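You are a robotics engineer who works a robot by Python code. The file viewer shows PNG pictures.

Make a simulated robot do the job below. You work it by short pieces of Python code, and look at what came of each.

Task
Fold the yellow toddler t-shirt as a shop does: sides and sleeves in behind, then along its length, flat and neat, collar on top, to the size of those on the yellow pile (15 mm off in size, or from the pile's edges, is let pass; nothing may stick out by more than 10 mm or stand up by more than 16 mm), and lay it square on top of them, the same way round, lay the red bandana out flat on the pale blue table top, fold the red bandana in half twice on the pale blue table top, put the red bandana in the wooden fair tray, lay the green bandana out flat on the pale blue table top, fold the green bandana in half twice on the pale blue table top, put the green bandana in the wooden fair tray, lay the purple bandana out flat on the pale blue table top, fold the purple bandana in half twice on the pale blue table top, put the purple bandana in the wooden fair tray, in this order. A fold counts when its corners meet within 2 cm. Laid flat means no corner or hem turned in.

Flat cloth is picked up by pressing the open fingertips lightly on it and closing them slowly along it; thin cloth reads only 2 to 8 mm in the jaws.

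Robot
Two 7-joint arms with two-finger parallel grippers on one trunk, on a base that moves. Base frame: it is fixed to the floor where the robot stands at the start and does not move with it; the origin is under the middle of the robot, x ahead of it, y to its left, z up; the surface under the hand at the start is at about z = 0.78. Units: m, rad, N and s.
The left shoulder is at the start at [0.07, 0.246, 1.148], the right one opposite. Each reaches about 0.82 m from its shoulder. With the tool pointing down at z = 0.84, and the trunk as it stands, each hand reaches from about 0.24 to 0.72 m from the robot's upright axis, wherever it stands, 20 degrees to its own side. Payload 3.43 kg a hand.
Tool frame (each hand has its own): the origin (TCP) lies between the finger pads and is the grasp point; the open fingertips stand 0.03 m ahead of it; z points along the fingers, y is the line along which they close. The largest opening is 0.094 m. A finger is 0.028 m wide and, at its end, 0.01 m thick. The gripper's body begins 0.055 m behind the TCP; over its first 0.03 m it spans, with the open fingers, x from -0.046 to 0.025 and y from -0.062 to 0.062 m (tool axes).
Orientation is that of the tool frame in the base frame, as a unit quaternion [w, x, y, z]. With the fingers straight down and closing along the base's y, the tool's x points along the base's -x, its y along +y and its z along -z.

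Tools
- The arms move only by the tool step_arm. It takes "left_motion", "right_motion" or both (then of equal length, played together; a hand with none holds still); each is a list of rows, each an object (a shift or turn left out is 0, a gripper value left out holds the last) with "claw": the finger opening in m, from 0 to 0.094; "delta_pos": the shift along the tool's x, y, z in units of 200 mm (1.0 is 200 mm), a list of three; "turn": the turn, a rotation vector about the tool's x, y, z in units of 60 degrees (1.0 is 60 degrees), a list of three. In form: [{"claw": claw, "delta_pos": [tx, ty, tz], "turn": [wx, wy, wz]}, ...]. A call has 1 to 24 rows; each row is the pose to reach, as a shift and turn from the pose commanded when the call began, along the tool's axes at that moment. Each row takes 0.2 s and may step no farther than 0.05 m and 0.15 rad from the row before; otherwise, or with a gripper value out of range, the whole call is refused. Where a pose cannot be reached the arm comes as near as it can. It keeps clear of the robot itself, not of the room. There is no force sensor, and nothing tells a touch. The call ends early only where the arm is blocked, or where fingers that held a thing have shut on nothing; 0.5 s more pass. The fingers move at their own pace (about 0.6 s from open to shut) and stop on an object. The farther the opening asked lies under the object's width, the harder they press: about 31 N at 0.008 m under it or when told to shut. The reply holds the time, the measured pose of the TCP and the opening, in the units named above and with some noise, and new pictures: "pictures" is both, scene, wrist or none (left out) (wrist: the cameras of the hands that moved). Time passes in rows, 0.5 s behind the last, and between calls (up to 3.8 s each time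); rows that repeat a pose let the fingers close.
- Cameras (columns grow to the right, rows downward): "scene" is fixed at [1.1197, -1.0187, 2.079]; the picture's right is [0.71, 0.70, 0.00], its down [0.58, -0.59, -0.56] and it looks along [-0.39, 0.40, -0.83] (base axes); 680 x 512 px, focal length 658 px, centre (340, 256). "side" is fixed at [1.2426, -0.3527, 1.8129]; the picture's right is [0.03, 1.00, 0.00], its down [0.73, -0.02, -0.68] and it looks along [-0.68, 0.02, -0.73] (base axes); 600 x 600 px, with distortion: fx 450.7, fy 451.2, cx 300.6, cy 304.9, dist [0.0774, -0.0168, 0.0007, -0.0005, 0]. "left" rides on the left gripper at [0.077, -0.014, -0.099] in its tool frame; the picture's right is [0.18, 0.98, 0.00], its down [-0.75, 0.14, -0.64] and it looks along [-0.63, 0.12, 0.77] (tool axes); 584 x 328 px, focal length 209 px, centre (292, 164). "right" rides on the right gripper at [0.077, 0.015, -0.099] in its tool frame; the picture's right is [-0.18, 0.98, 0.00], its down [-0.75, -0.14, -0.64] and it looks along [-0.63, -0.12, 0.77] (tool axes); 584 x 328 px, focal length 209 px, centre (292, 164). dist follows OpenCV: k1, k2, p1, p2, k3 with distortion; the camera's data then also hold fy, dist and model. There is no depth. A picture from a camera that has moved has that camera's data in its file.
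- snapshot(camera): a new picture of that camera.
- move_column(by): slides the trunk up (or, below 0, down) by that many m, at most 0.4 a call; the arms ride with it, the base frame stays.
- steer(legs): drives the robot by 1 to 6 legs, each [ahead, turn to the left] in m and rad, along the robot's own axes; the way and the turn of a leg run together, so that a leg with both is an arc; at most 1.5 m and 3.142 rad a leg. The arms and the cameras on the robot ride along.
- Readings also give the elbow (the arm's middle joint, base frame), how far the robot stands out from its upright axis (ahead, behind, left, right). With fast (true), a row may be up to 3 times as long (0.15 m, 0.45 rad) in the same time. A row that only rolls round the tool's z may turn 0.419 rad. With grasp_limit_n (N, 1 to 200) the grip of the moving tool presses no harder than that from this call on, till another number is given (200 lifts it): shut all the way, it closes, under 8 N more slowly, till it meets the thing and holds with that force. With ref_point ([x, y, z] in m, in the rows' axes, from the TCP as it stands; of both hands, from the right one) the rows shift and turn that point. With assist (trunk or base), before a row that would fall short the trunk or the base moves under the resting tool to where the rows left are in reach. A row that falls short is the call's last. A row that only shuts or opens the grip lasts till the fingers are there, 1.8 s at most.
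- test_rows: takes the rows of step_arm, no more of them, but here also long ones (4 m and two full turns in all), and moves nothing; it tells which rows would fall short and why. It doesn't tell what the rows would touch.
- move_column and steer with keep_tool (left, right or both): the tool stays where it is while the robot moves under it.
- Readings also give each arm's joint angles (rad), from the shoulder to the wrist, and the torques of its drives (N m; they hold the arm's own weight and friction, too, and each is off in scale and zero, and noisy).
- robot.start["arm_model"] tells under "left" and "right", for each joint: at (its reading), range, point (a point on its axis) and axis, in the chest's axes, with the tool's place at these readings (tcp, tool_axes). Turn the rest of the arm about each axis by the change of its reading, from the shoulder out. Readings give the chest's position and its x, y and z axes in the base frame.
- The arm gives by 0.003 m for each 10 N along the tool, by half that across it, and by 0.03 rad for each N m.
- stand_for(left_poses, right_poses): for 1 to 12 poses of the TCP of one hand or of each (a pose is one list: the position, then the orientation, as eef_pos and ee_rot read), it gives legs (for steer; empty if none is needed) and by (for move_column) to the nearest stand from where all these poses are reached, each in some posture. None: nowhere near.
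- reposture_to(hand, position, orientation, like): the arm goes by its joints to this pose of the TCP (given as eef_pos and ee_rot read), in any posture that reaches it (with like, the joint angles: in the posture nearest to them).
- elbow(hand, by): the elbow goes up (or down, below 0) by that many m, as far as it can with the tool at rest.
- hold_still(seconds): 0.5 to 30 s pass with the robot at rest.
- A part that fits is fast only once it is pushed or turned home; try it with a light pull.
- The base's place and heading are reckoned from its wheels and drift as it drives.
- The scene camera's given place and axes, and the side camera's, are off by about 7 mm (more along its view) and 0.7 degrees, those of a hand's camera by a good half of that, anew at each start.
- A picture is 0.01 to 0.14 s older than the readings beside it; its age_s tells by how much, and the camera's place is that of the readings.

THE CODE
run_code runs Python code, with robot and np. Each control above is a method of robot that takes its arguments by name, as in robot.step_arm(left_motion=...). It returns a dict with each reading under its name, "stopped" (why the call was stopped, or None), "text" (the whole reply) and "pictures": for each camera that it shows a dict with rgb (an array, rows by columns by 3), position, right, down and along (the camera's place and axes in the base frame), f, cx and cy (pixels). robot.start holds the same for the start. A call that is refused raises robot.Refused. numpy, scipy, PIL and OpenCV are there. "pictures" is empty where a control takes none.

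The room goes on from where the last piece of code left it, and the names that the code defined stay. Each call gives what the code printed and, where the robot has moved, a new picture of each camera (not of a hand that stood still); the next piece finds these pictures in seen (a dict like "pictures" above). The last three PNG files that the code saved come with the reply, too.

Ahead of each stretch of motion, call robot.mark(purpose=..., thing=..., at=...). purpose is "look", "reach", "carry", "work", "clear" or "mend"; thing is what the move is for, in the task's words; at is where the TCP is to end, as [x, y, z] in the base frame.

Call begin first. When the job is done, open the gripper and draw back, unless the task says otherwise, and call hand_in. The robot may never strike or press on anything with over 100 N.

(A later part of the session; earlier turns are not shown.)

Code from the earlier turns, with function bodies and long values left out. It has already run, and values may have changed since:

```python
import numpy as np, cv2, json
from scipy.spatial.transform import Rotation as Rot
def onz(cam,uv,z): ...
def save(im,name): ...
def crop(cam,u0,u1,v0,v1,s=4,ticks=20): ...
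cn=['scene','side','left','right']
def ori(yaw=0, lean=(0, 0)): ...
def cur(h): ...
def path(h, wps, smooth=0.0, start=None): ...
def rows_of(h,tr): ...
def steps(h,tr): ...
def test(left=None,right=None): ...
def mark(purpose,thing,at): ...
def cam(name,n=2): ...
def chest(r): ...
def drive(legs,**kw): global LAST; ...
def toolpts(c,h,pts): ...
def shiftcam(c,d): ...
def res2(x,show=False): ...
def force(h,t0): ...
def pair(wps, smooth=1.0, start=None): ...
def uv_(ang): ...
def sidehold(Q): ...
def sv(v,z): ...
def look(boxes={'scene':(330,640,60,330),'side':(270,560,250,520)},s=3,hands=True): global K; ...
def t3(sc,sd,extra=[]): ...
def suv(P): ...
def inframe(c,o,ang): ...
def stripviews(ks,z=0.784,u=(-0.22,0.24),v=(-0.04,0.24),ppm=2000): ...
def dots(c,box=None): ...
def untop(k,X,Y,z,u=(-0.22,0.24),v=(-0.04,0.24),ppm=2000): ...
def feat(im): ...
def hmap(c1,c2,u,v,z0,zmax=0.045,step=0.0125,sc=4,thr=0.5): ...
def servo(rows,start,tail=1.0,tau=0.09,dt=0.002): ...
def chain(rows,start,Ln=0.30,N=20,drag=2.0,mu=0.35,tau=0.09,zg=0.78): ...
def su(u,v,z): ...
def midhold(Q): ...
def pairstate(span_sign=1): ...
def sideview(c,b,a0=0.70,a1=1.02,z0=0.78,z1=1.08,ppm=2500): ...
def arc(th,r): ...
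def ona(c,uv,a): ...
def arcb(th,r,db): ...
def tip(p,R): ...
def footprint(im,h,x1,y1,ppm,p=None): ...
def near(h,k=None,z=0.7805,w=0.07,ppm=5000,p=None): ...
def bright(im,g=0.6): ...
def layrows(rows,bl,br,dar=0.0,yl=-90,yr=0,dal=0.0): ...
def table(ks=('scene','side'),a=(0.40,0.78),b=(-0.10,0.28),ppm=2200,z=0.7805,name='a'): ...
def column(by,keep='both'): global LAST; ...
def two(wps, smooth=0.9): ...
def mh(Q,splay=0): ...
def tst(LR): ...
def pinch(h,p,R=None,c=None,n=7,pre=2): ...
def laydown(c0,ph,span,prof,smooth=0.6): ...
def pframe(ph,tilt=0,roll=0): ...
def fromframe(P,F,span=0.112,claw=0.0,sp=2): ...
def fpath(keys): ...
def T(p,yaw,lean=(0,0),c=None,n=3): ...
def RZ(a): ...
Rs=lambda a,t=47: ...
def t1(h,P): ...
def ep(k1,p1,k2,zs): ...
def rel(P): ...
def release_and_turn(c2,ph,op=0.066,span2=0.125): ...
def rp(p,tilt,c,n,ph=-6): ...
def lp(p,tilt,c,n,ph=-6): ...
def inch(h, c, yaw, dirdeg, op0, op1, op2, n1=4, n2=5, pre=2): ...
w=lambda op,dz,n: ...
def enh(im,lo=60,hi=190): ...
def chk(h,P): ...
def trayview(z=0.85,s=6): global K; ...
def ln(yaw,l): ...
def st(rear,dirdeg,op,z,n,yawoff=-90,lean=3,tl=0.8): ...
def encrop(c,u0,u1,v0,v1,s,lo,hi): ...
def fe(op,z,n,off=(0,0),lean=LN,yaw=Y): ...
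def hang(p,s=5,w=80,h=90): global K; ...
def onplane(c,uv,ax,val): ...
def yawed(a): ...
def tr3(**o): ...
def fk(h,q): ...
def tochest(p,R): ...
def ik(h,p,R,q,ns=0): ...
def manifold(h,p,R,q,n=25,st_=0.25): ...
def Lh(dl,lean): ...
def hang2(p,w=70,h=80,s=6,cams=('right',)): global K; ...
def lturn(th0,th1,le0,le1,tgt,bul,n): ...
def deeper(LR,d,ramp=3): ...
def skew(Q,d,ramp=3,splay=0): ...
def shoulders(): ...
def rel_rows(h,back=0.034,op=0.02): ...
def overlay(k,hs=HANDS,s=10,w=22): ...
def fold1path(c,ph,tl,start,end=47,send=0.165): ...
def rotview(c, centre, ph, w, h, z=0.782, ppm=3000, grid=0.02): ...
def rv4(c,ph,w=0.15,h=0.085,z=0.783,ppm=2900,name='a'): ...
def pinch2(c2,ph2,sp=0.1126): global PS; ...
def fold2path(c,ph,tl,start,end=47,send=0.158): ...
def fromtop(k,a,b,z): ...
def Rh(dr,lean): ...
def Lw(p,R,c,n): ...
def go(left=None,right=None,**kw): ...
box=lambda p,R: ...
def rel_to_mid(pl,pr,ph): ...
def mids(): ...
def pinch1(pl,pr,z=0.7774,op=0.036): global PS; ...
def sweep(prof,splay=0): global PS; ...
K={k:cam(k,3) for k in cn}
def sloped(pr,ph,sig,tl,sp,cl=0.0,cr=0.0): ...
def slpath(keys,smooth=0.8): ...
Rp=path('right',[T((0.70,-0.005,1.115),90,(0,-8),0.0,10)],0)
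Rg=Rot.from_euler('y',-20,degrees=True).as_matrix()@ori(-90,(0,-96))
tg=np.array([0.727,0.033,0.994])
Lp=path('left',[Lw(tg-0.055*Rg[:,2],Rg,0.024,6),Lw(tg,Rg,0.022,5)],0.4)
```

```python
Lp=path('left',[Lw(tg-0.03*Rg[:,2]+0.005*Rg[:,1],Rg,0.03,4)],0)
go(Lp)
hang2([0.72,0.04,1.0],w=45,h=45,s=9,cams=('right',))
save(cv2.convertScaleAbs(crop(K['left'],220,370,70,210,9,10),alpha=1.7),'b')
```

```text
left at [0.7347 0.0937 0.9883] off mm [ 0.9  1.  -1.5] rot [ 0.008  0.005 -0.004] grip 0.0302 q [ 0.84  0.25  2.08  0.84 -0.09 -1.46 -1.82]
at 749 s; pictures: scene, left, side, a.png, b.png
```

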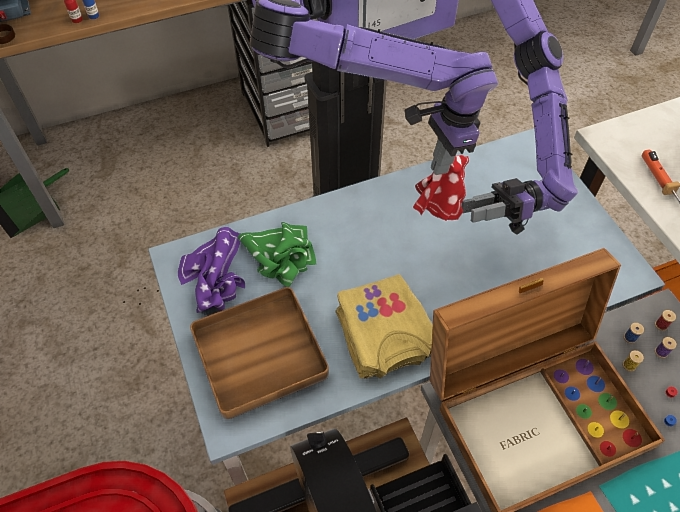

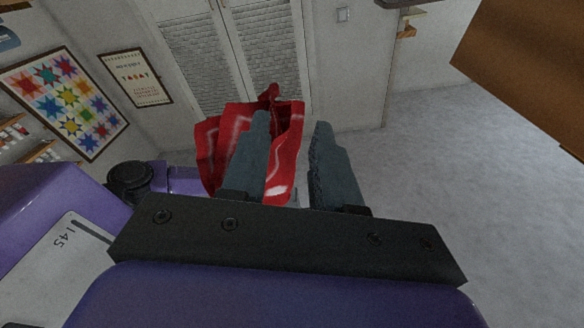

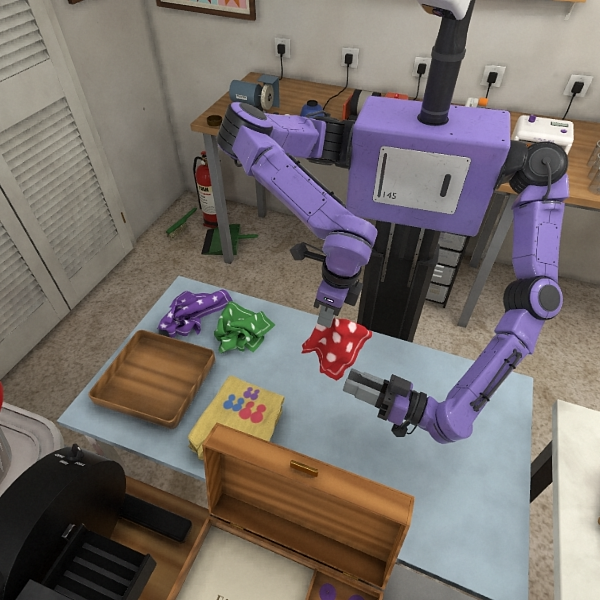

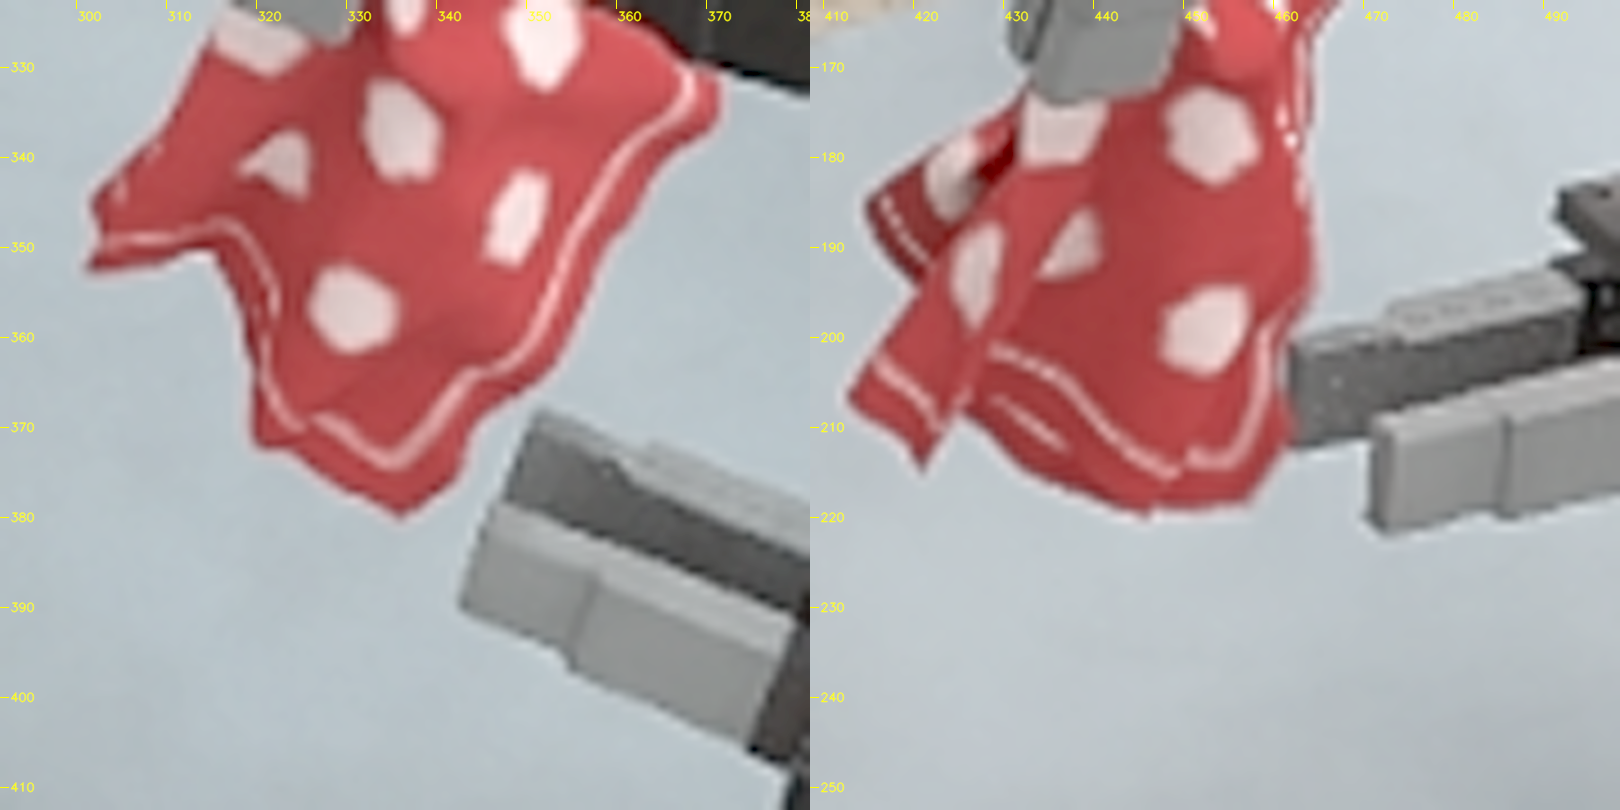

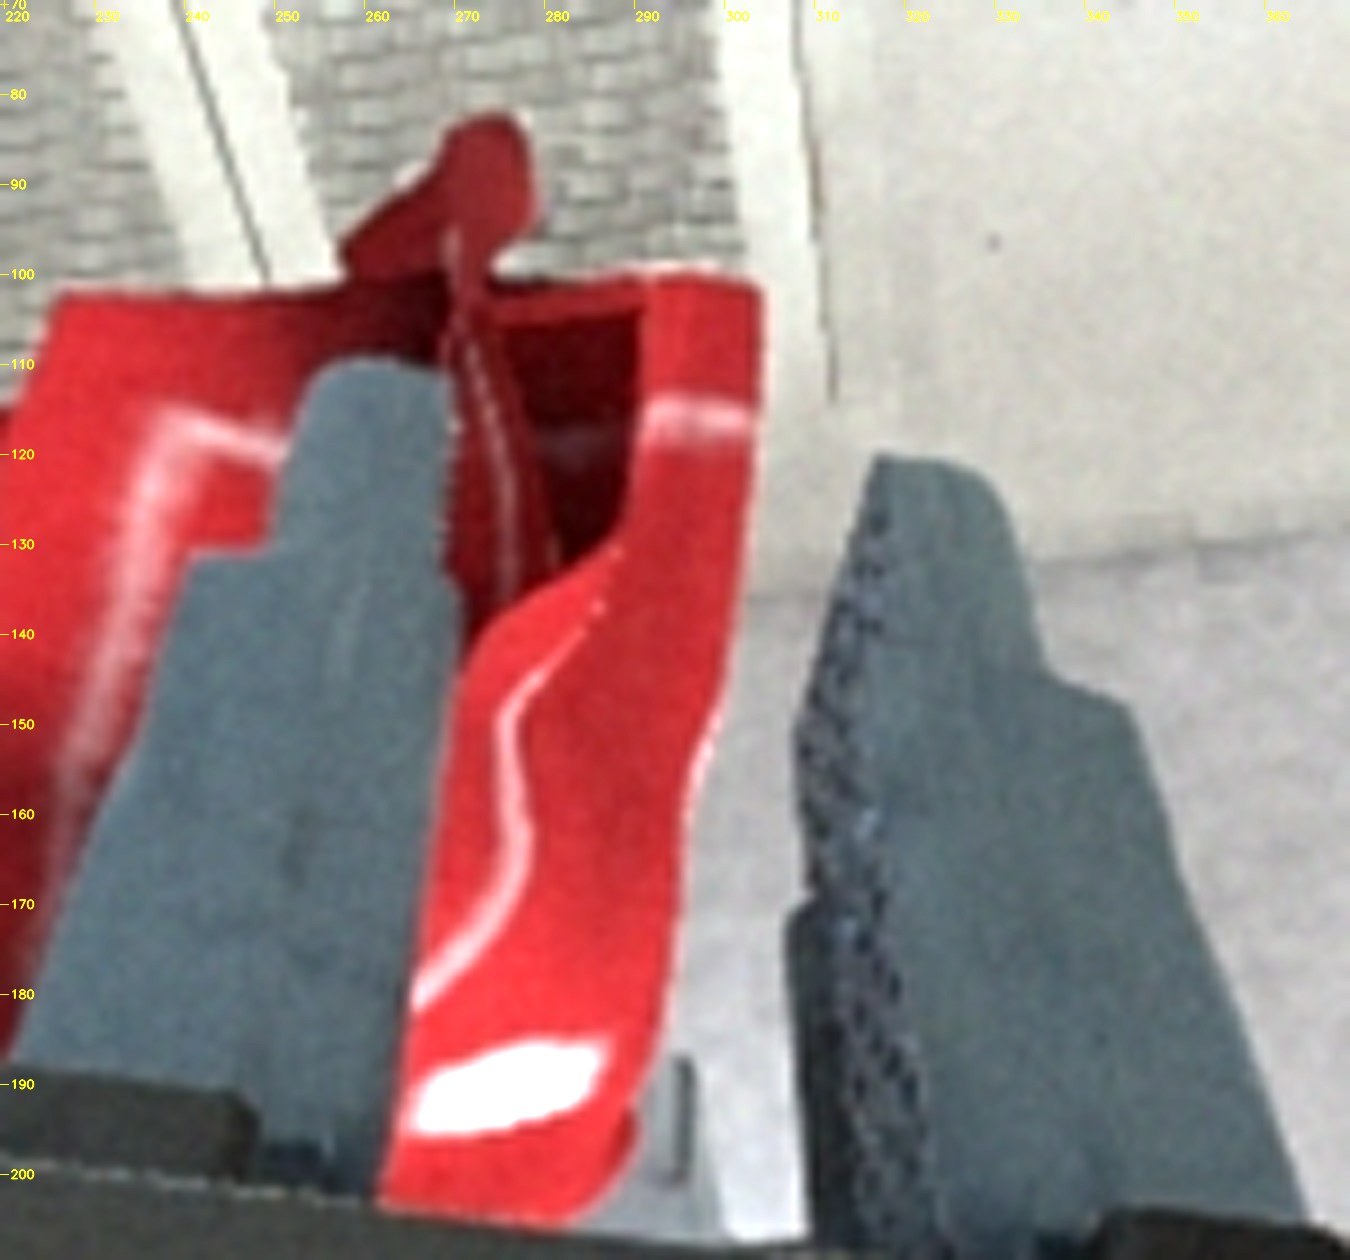

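```python
Lp=path('left',[Lw(tg+0.001*Rg[:,2]+0.006*Rg[:,1]+0.002*Rg[:,0],Rg,0.028,5),(None,None,0.0,5)],0)
go(Lp)
hang2([0.72,0.04,1.0],w=45,h=45,s=9,cams=('right',))
save(cv2.convertScaleAbs(crop(K['left'],220,370,70,210,9,10),alpha=1.7),'b')
```

```text
left at [0.7355 0.0624 0.9892] off mm [ 1.2  0.8 -2.1] rot [ 0.009  0.006 -0.005] grip 0.0017 q [ 0.86  0.18  2.06  0.8  -0.1  -1.41 -1.85]
at 752 s; pictures: scene, left, side, a.png, b.png
```

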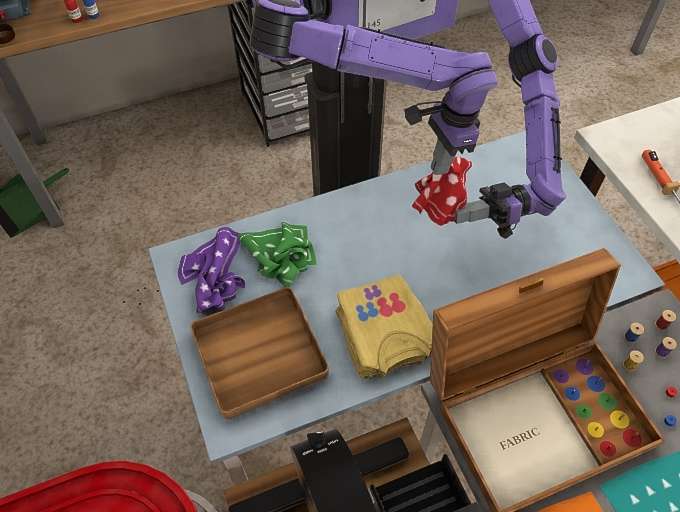

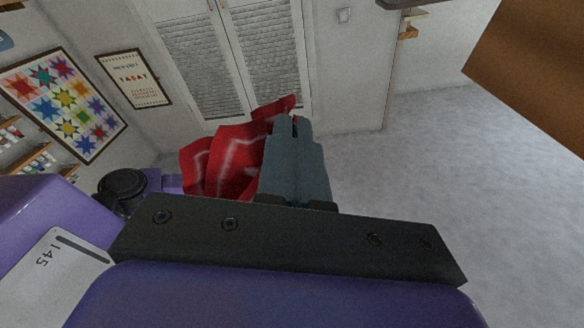

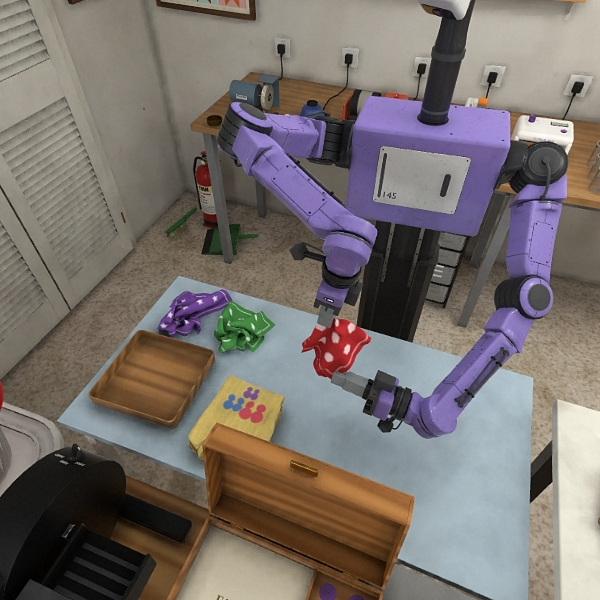

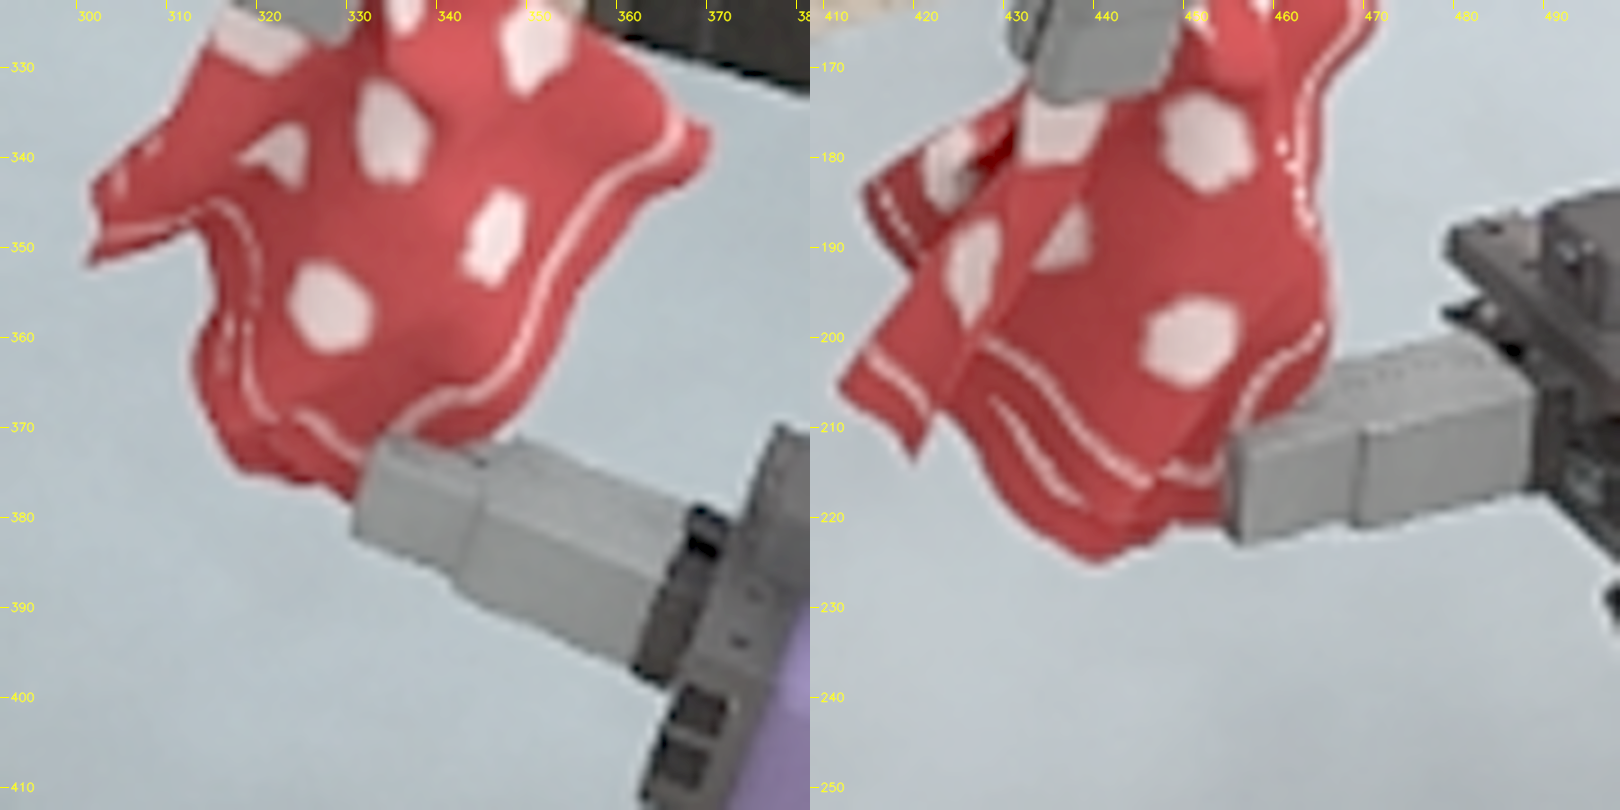

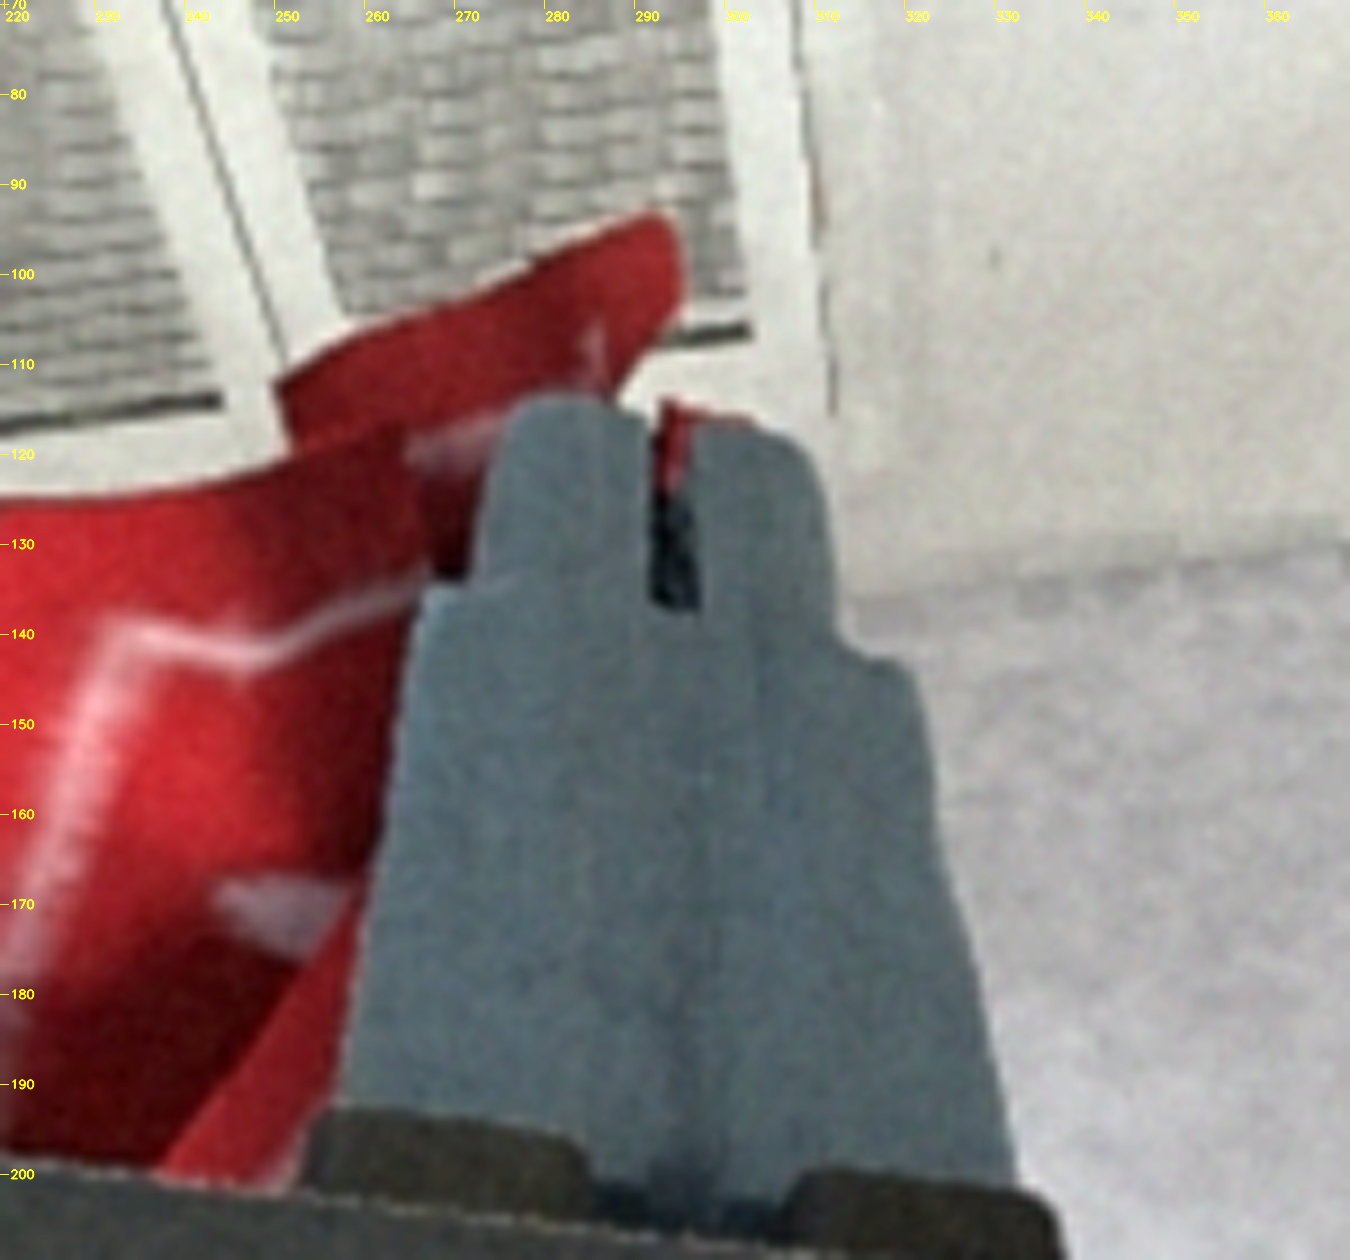

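```python
Lp=path('left',[T((0.715,0.095,1.045),-90,(0,-58),0.0,6),T((0.70,0.135,1.115),-95,(0,-15),0.0,6),T((0.705,0.14,1.145),-115,(8,20),0.0,6),Lw((0.725,0.13,1.155),Lh(30,80),0.0,11)],0.8)
Rp=path('right',[T((0.695,-0.015,1.09),90,(0,-3),0.0,5),T((0.69,-0.005,1.055),90,(0,8),0.0,4),T((0.69,-0.005,1.05),90,(0,12),0.035,2),T((0.685,-0.05,1.07),90,(0,25),0.04,4),T((0.68,-0.04,0.98),90,(0,55),0.04,7),T((0.69,0.01,0.925),90,(0,74),0.04,7)],0.6)
print(chk('left',Lp),chk('right',Rp))
print([round(float(np.linalg.norm((l[0]+0.03*l[1][:,2])-(r[0]+0.03*r[1][:,2]))),3) for l,r in zip(Lp,Rp)])
cl=[round(float(np.min(np.linalg.norm(np.array(box(l[0],l[1]))[:,None]-np.array(box(r[0],r[1]))[None],axis=2))),3) for l,r in zip(Lp,Rp)];print(min(cl))
mark('mend','red bandana',Lp[-1][0]);go(Lp,Rp)
robot.hold_still(seconds=0.8)
hang2((0.72,0.12,0.98),w=70,h=80,s=6)
```

```text
[0.016 0.126] [0.014 0.075]
[0.122, 0.116, 0.112, 0.112, 0.114, 0.114, 0.114, 0.116, 0.122, 0.132, 0.144, 0.161, 0.174, 0.186, 0.196, 0.203, 0.21, 0.218, 0.225, 0.232, 0.239, 0.246, 0.248, 0.249, 0.25, 0.252, 0.255, 0.258, 0.262]
0.085
left at [0.7011 0.1156 1.1587] off mm [ 1.7  0.4 -1.5] rot [ 0.006  0.003 -0.003] grip 0.0017 q [ 2.22 -0.22  0.88  1.77 -1.4  -2.04 -0.07]
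right at [ 0.691  -0.017   0.9321] off mm [ 1.   1.8 -1.2] rot [-0.006 -0.006  0.004] grip 0.0403 q [ 0.96  0.91  1.62  1.44 -0.04 -1.   -1.7 ]
at 764 s; pictures: scene, right, left, side, a.png, b.png
```

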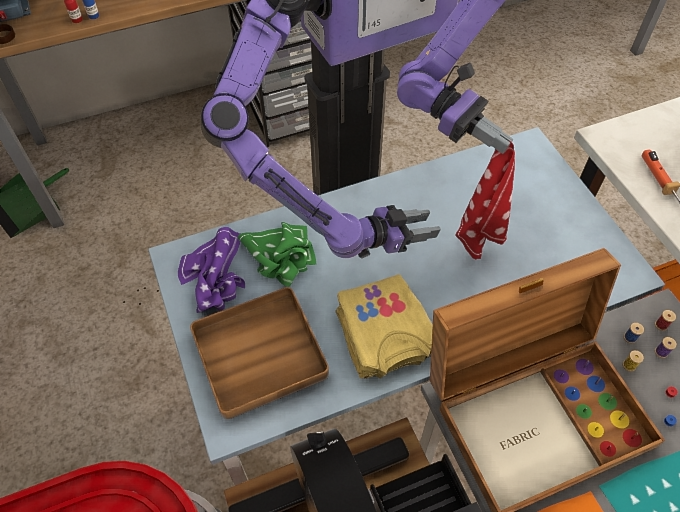

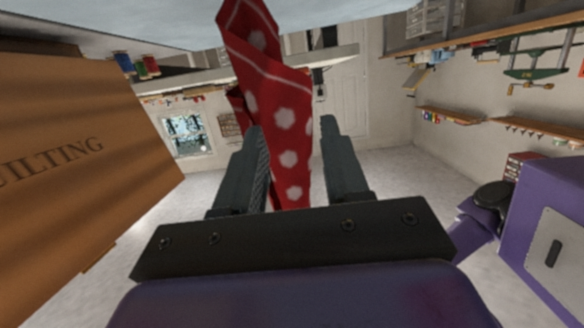

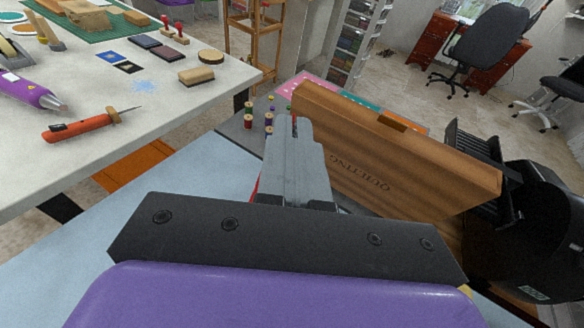

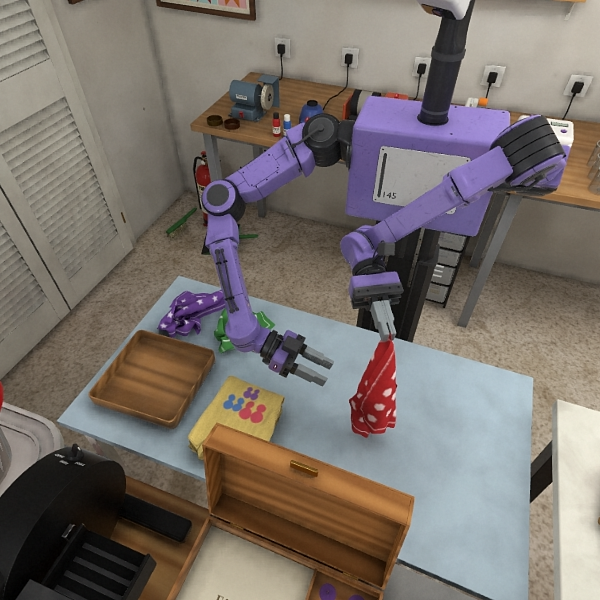

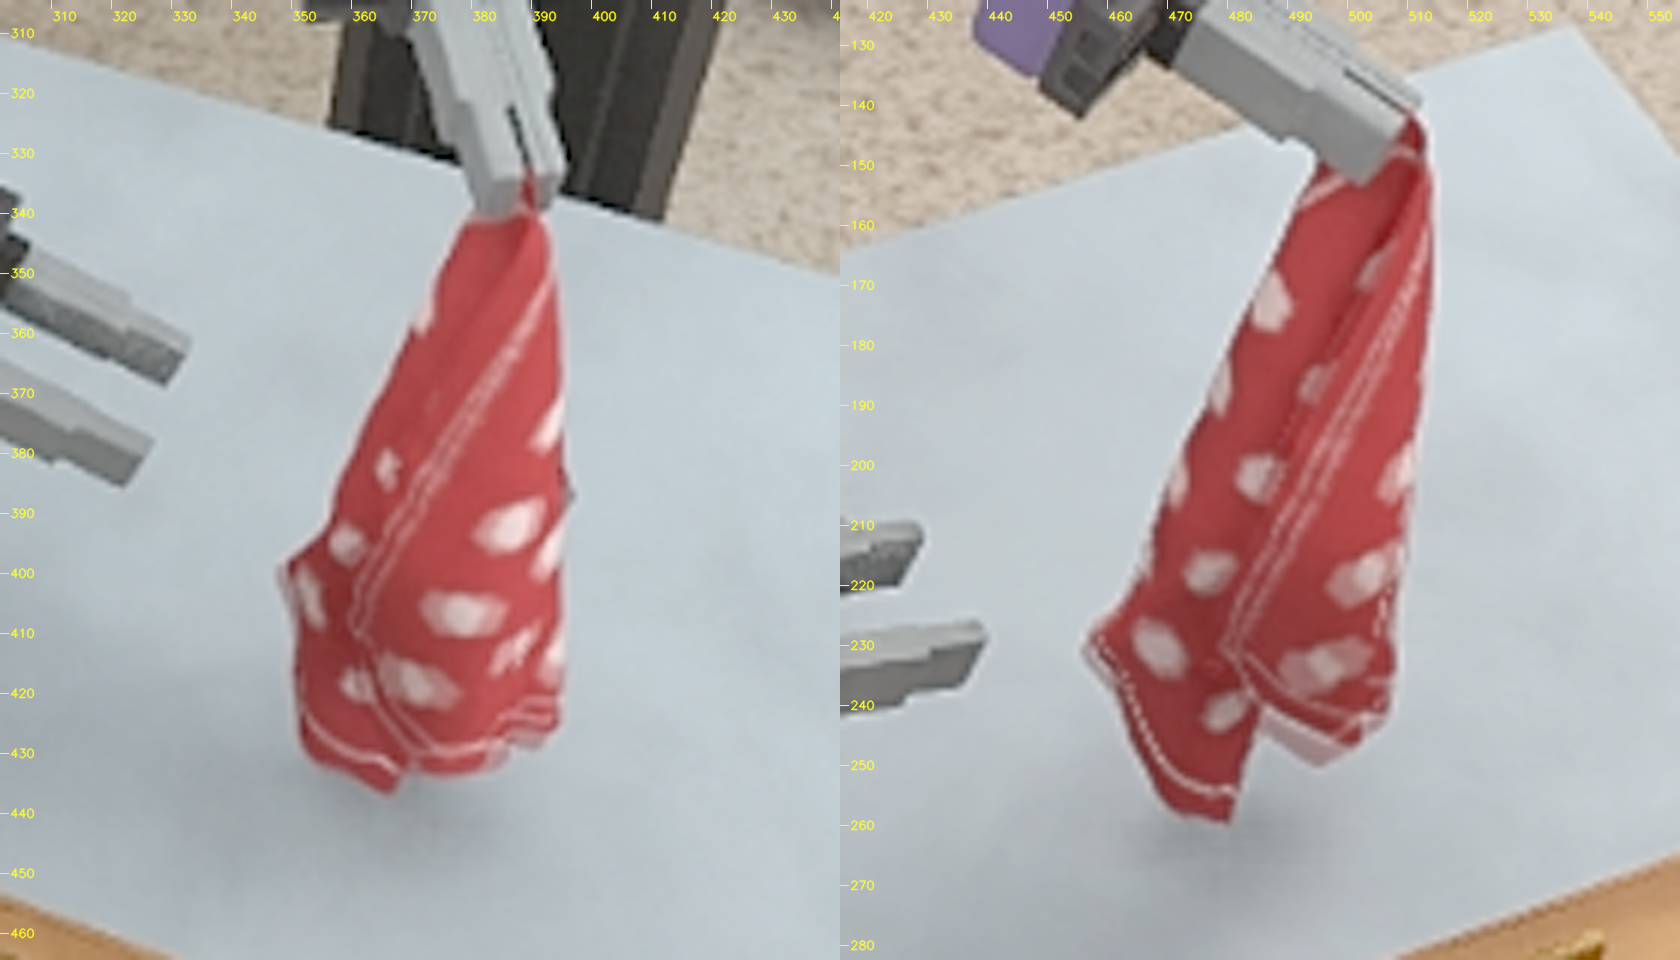

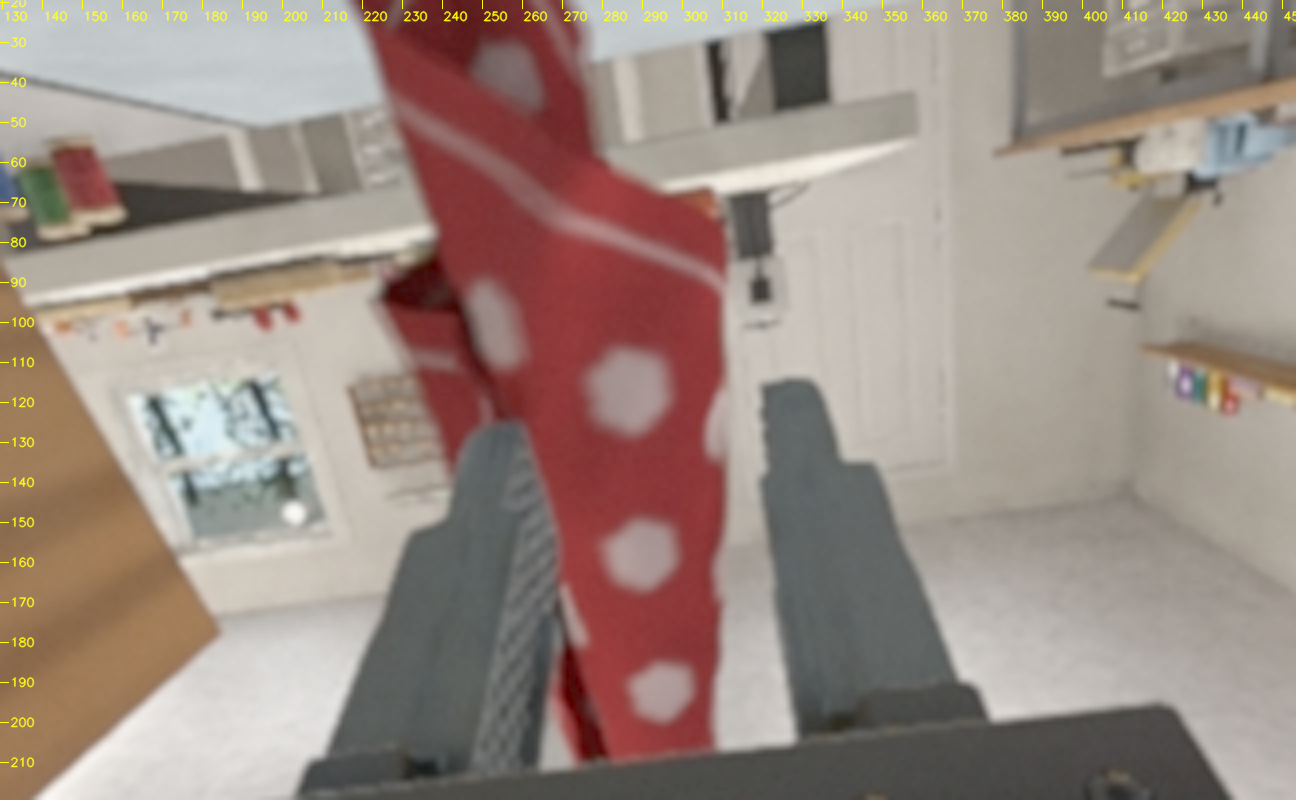

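```python
def lturn2(dl0,dl1,le0,le1,tgt,n):
    p,R,_=cur('left');tp=p+0.03*R[:,2];out=[];ss=np.linspace(0,1,n+1)[1:];ss=0.5*ss+0.5*(1-np.cos(np.pi*ss))/2
    for s in ss:
        R=Lh(dl0+(dl1-dl0)*s,le0+(le1-le0)*min(1,s*1.6));out.append((tip(tp+(np.array(tgt)-tp)*s,R),R,0.0))
    return out
for dl,le,tg_ in[(170,25,(0.62,0.14,1.15)),(170,35,(0.60,0.16,1.15)),(150,40,(0.60,0.18,1.15)),(130,45,(0.60,0.2,1.15))]:
    Lp=lturn2(30,dl,80,le,tg_,24);print(dl,le,chk('left',Lp),t1('left',Lp)[:230])
```

```text
170 25 [0.006 0.154] every row is in reach
170 35 [0.006 0.147] every row is in reach
150 40 [0.006 0.127] every row is in reach
130 45 [0.007 0.107] every row is in reach
at 764 s; pictures: scene, side
```

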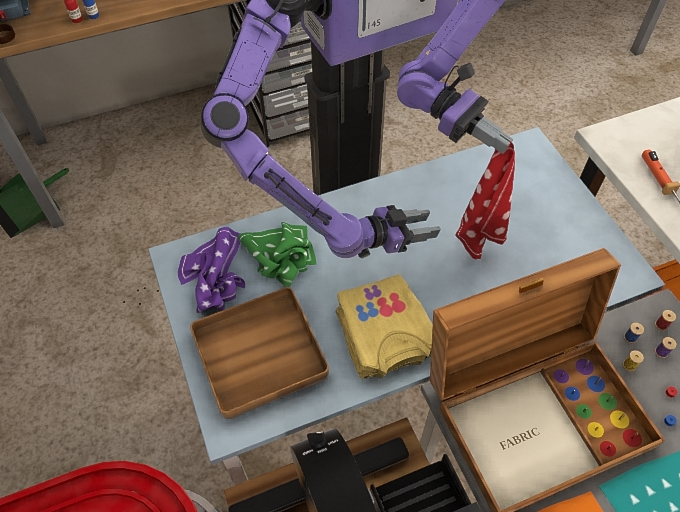

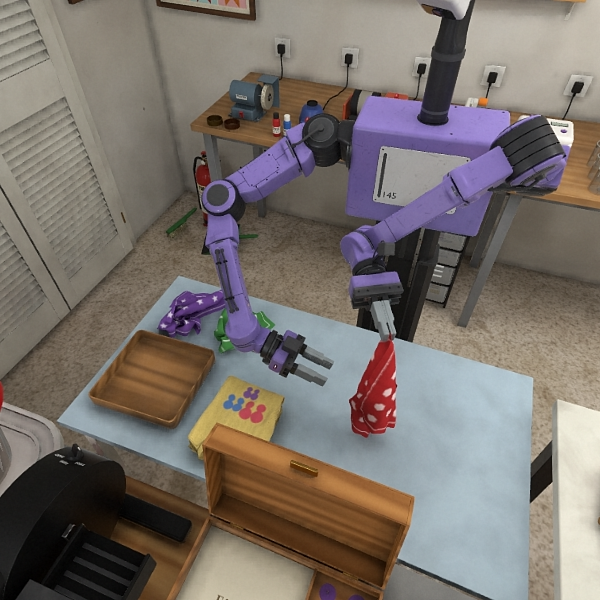

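```python
Lp=lturn2(30,160,80,40,(0.60,0.17,1.15),24)
Rp=path('right',[T((0.61,0.03,0.925),90,(0,74),0.04,24)],0)
mark('mend','red bandana',Lp[-1][0]);go(Lp,Rp)
robot.hold_still(seconds=1.0)
hang2((0.60,0.16,0.98),w=70,h=80,s=6,cams=('right','left'))
```

```text
left at [0.6195 0.1635 1.1721] off mm [ 1.4  0.1 -0.9] rot [ 0.006 -0.    -0.005] grip 0.0017 q [ 2.28 -0.18  0.55  1.18  0.67 -2.34  1.07]
right at [0.6104 0.0026 0.9316] off mm [ 0.4  1.5 -1.7] rot [-0.008 -0.007  0.002] grip 0.0403 q [ 0.89  1.06  1.58  1.77 -0.11 -0.75 -1.82]
at 771 s; pictures: scene, right, left, side, a.png, b.png
```

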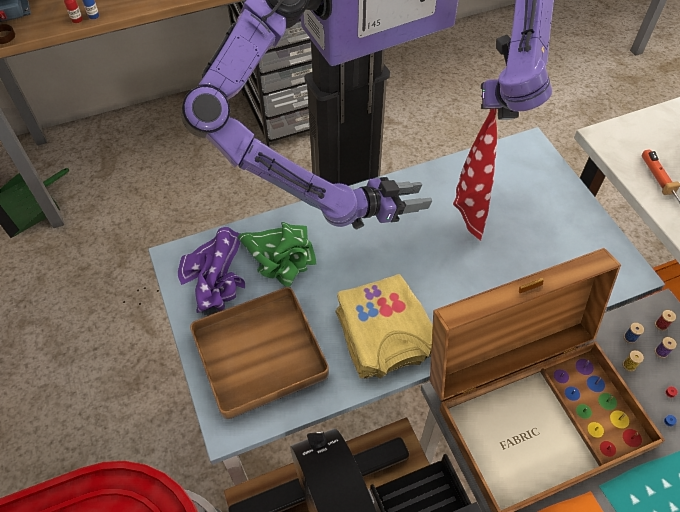

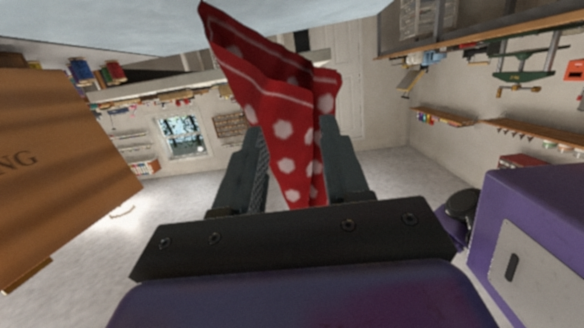

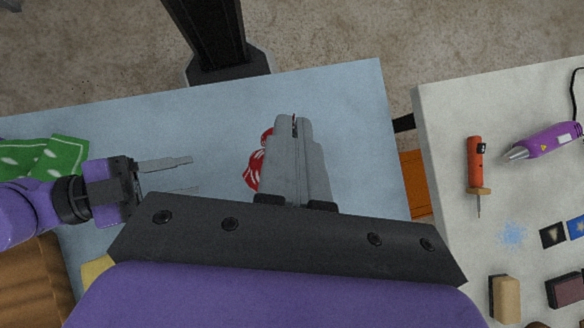

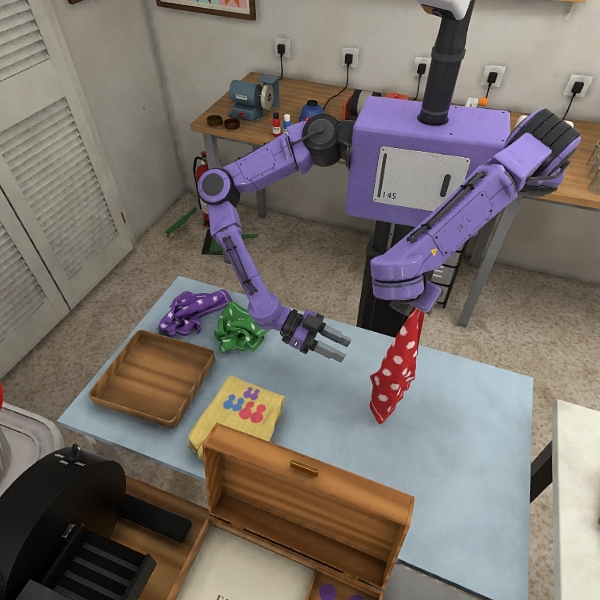

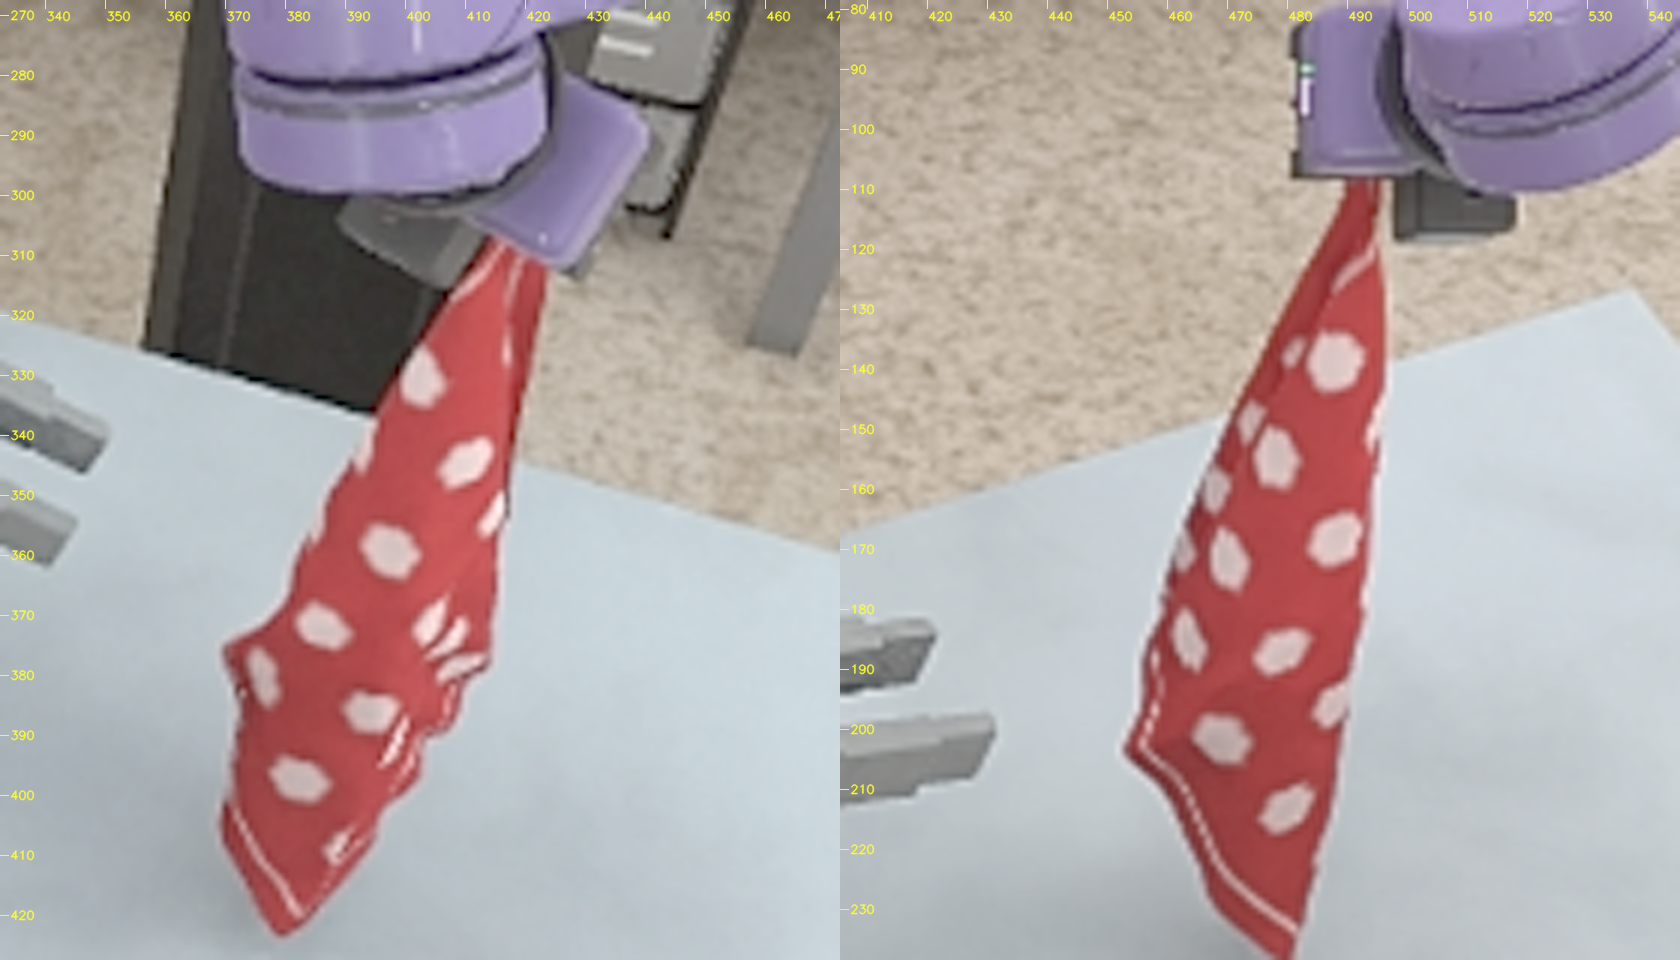

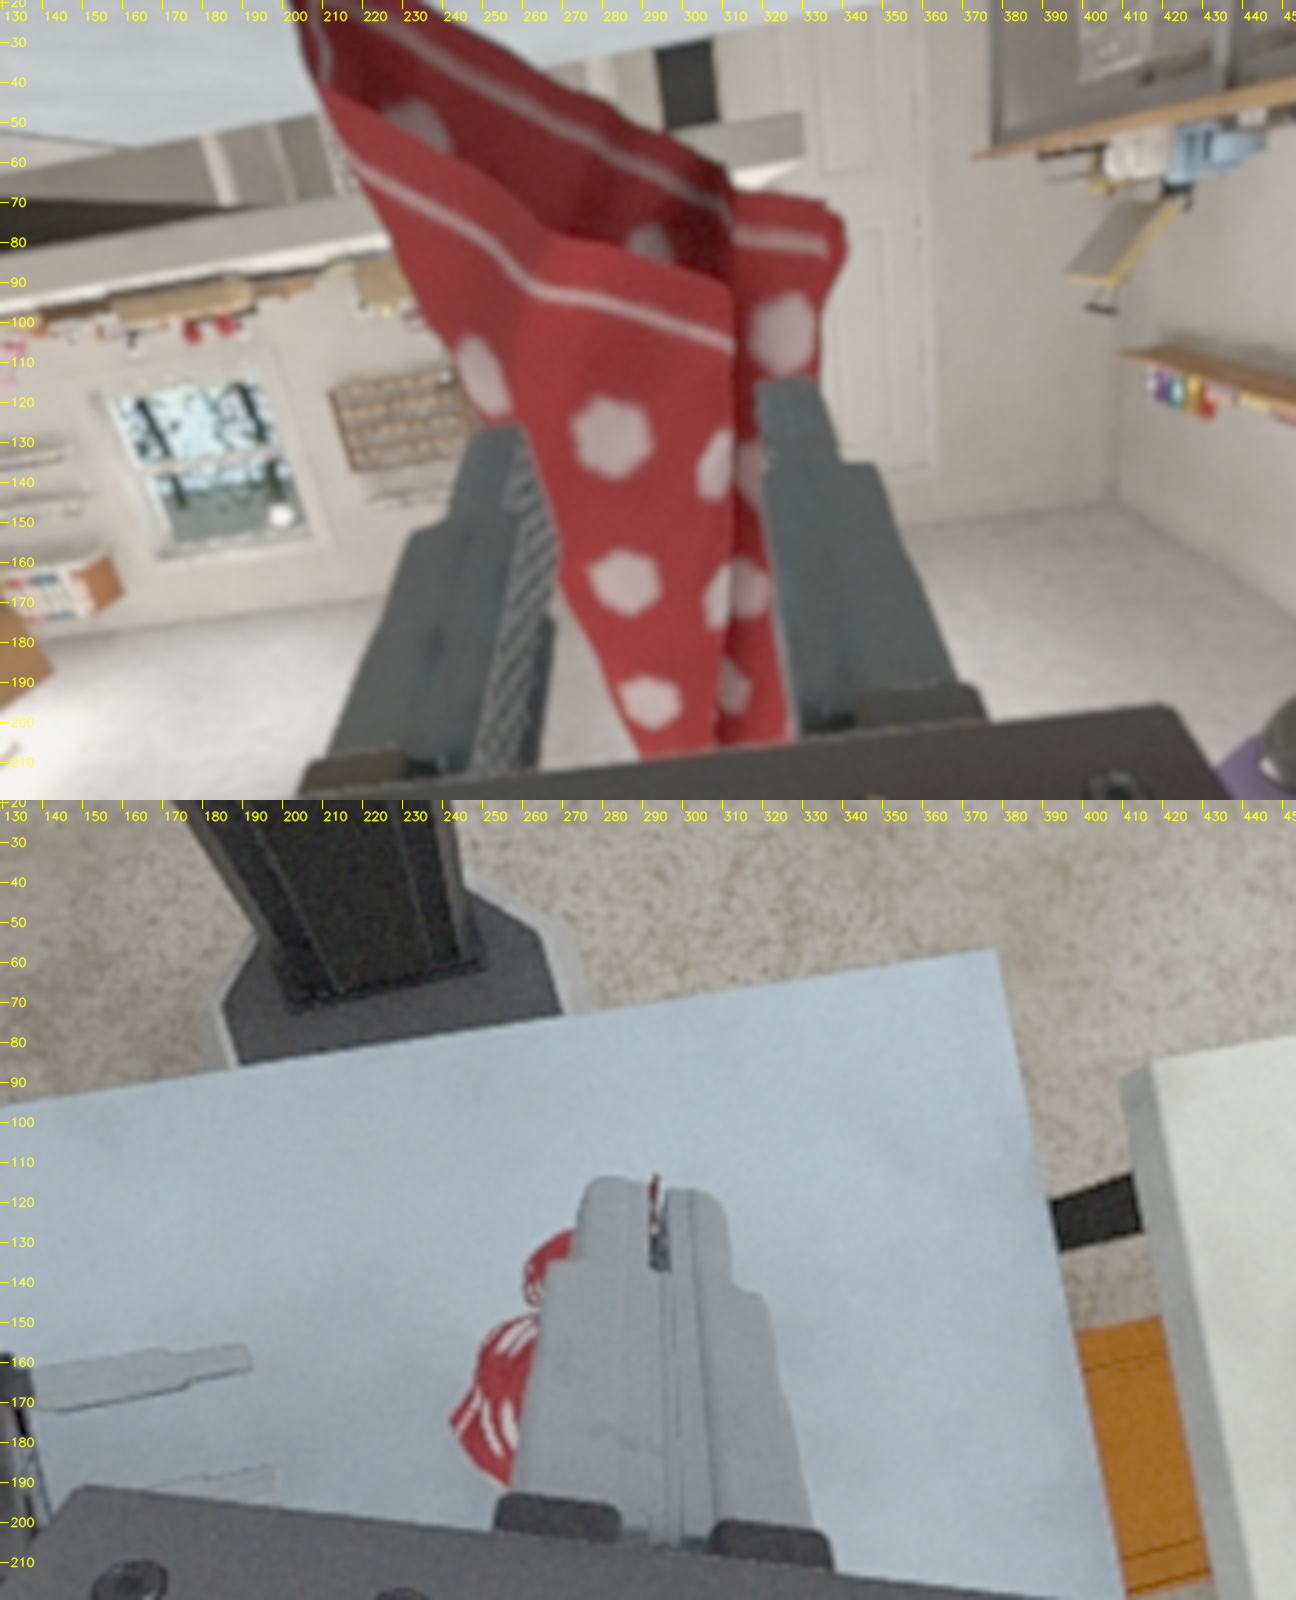

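```python
tr3(side=(359,409),scene=(477,232))
tr3(side=(373,380),scene=(492,200))
tr3(side=(368,428),scene=(492,247))
tr3(side=(395,424),scene=(507,241))
tr3(side=(348,400),scene=(456,230))
tr3(side=(367,437),scene=(480,259.5))
K={k:cam(k,3) for k in cn}
save(np.hstack([bright(crop(K['right'],280,370,40,150,9,10)),cv2.resize(bright(crop(K['side'],385,430,350,405,18,10)),(810,990))]),'a')
```

```text
[0.7375 0.1048 0.9004] [(0.2, -0.8), (0.3, 0.7)] {'left': (253.3, 230.9), 'right': (173.8, 112.8)}
[0.7323 0.1206 1.0088] [(-0.7, 1.9), (-0.5, -1.9)] {'left': (260.1, 249.6), 'right': (214.5, 191.7)}
[0.7617 0.1347 0.8663] [(-0.4, 1.4), (-0.5, -1.3)] {'left': (271.2, 233.4), 'right': (158.1, 81.9)}
[0.7353 0.1884 0.8496] [(-2.3, 7.0), (-2.1, -6.8)] {'left': (292.8, 212.6), 'right': (196.6, 64.0)}
[0.7075 0.0727 0.88  ] [(0.7, -2.5), (0.9, 2.5)] {'left': (234.0, 216.8), 'right': (175.9, 90.4)}
[0.736  0.1357 0.7781] [(-0.2, 0.8), (-0.3, -0.8)] {'left': (268.0, 211.4), 'right': (146.6, -17.6)}
at 771 s; pictures: a.png
```

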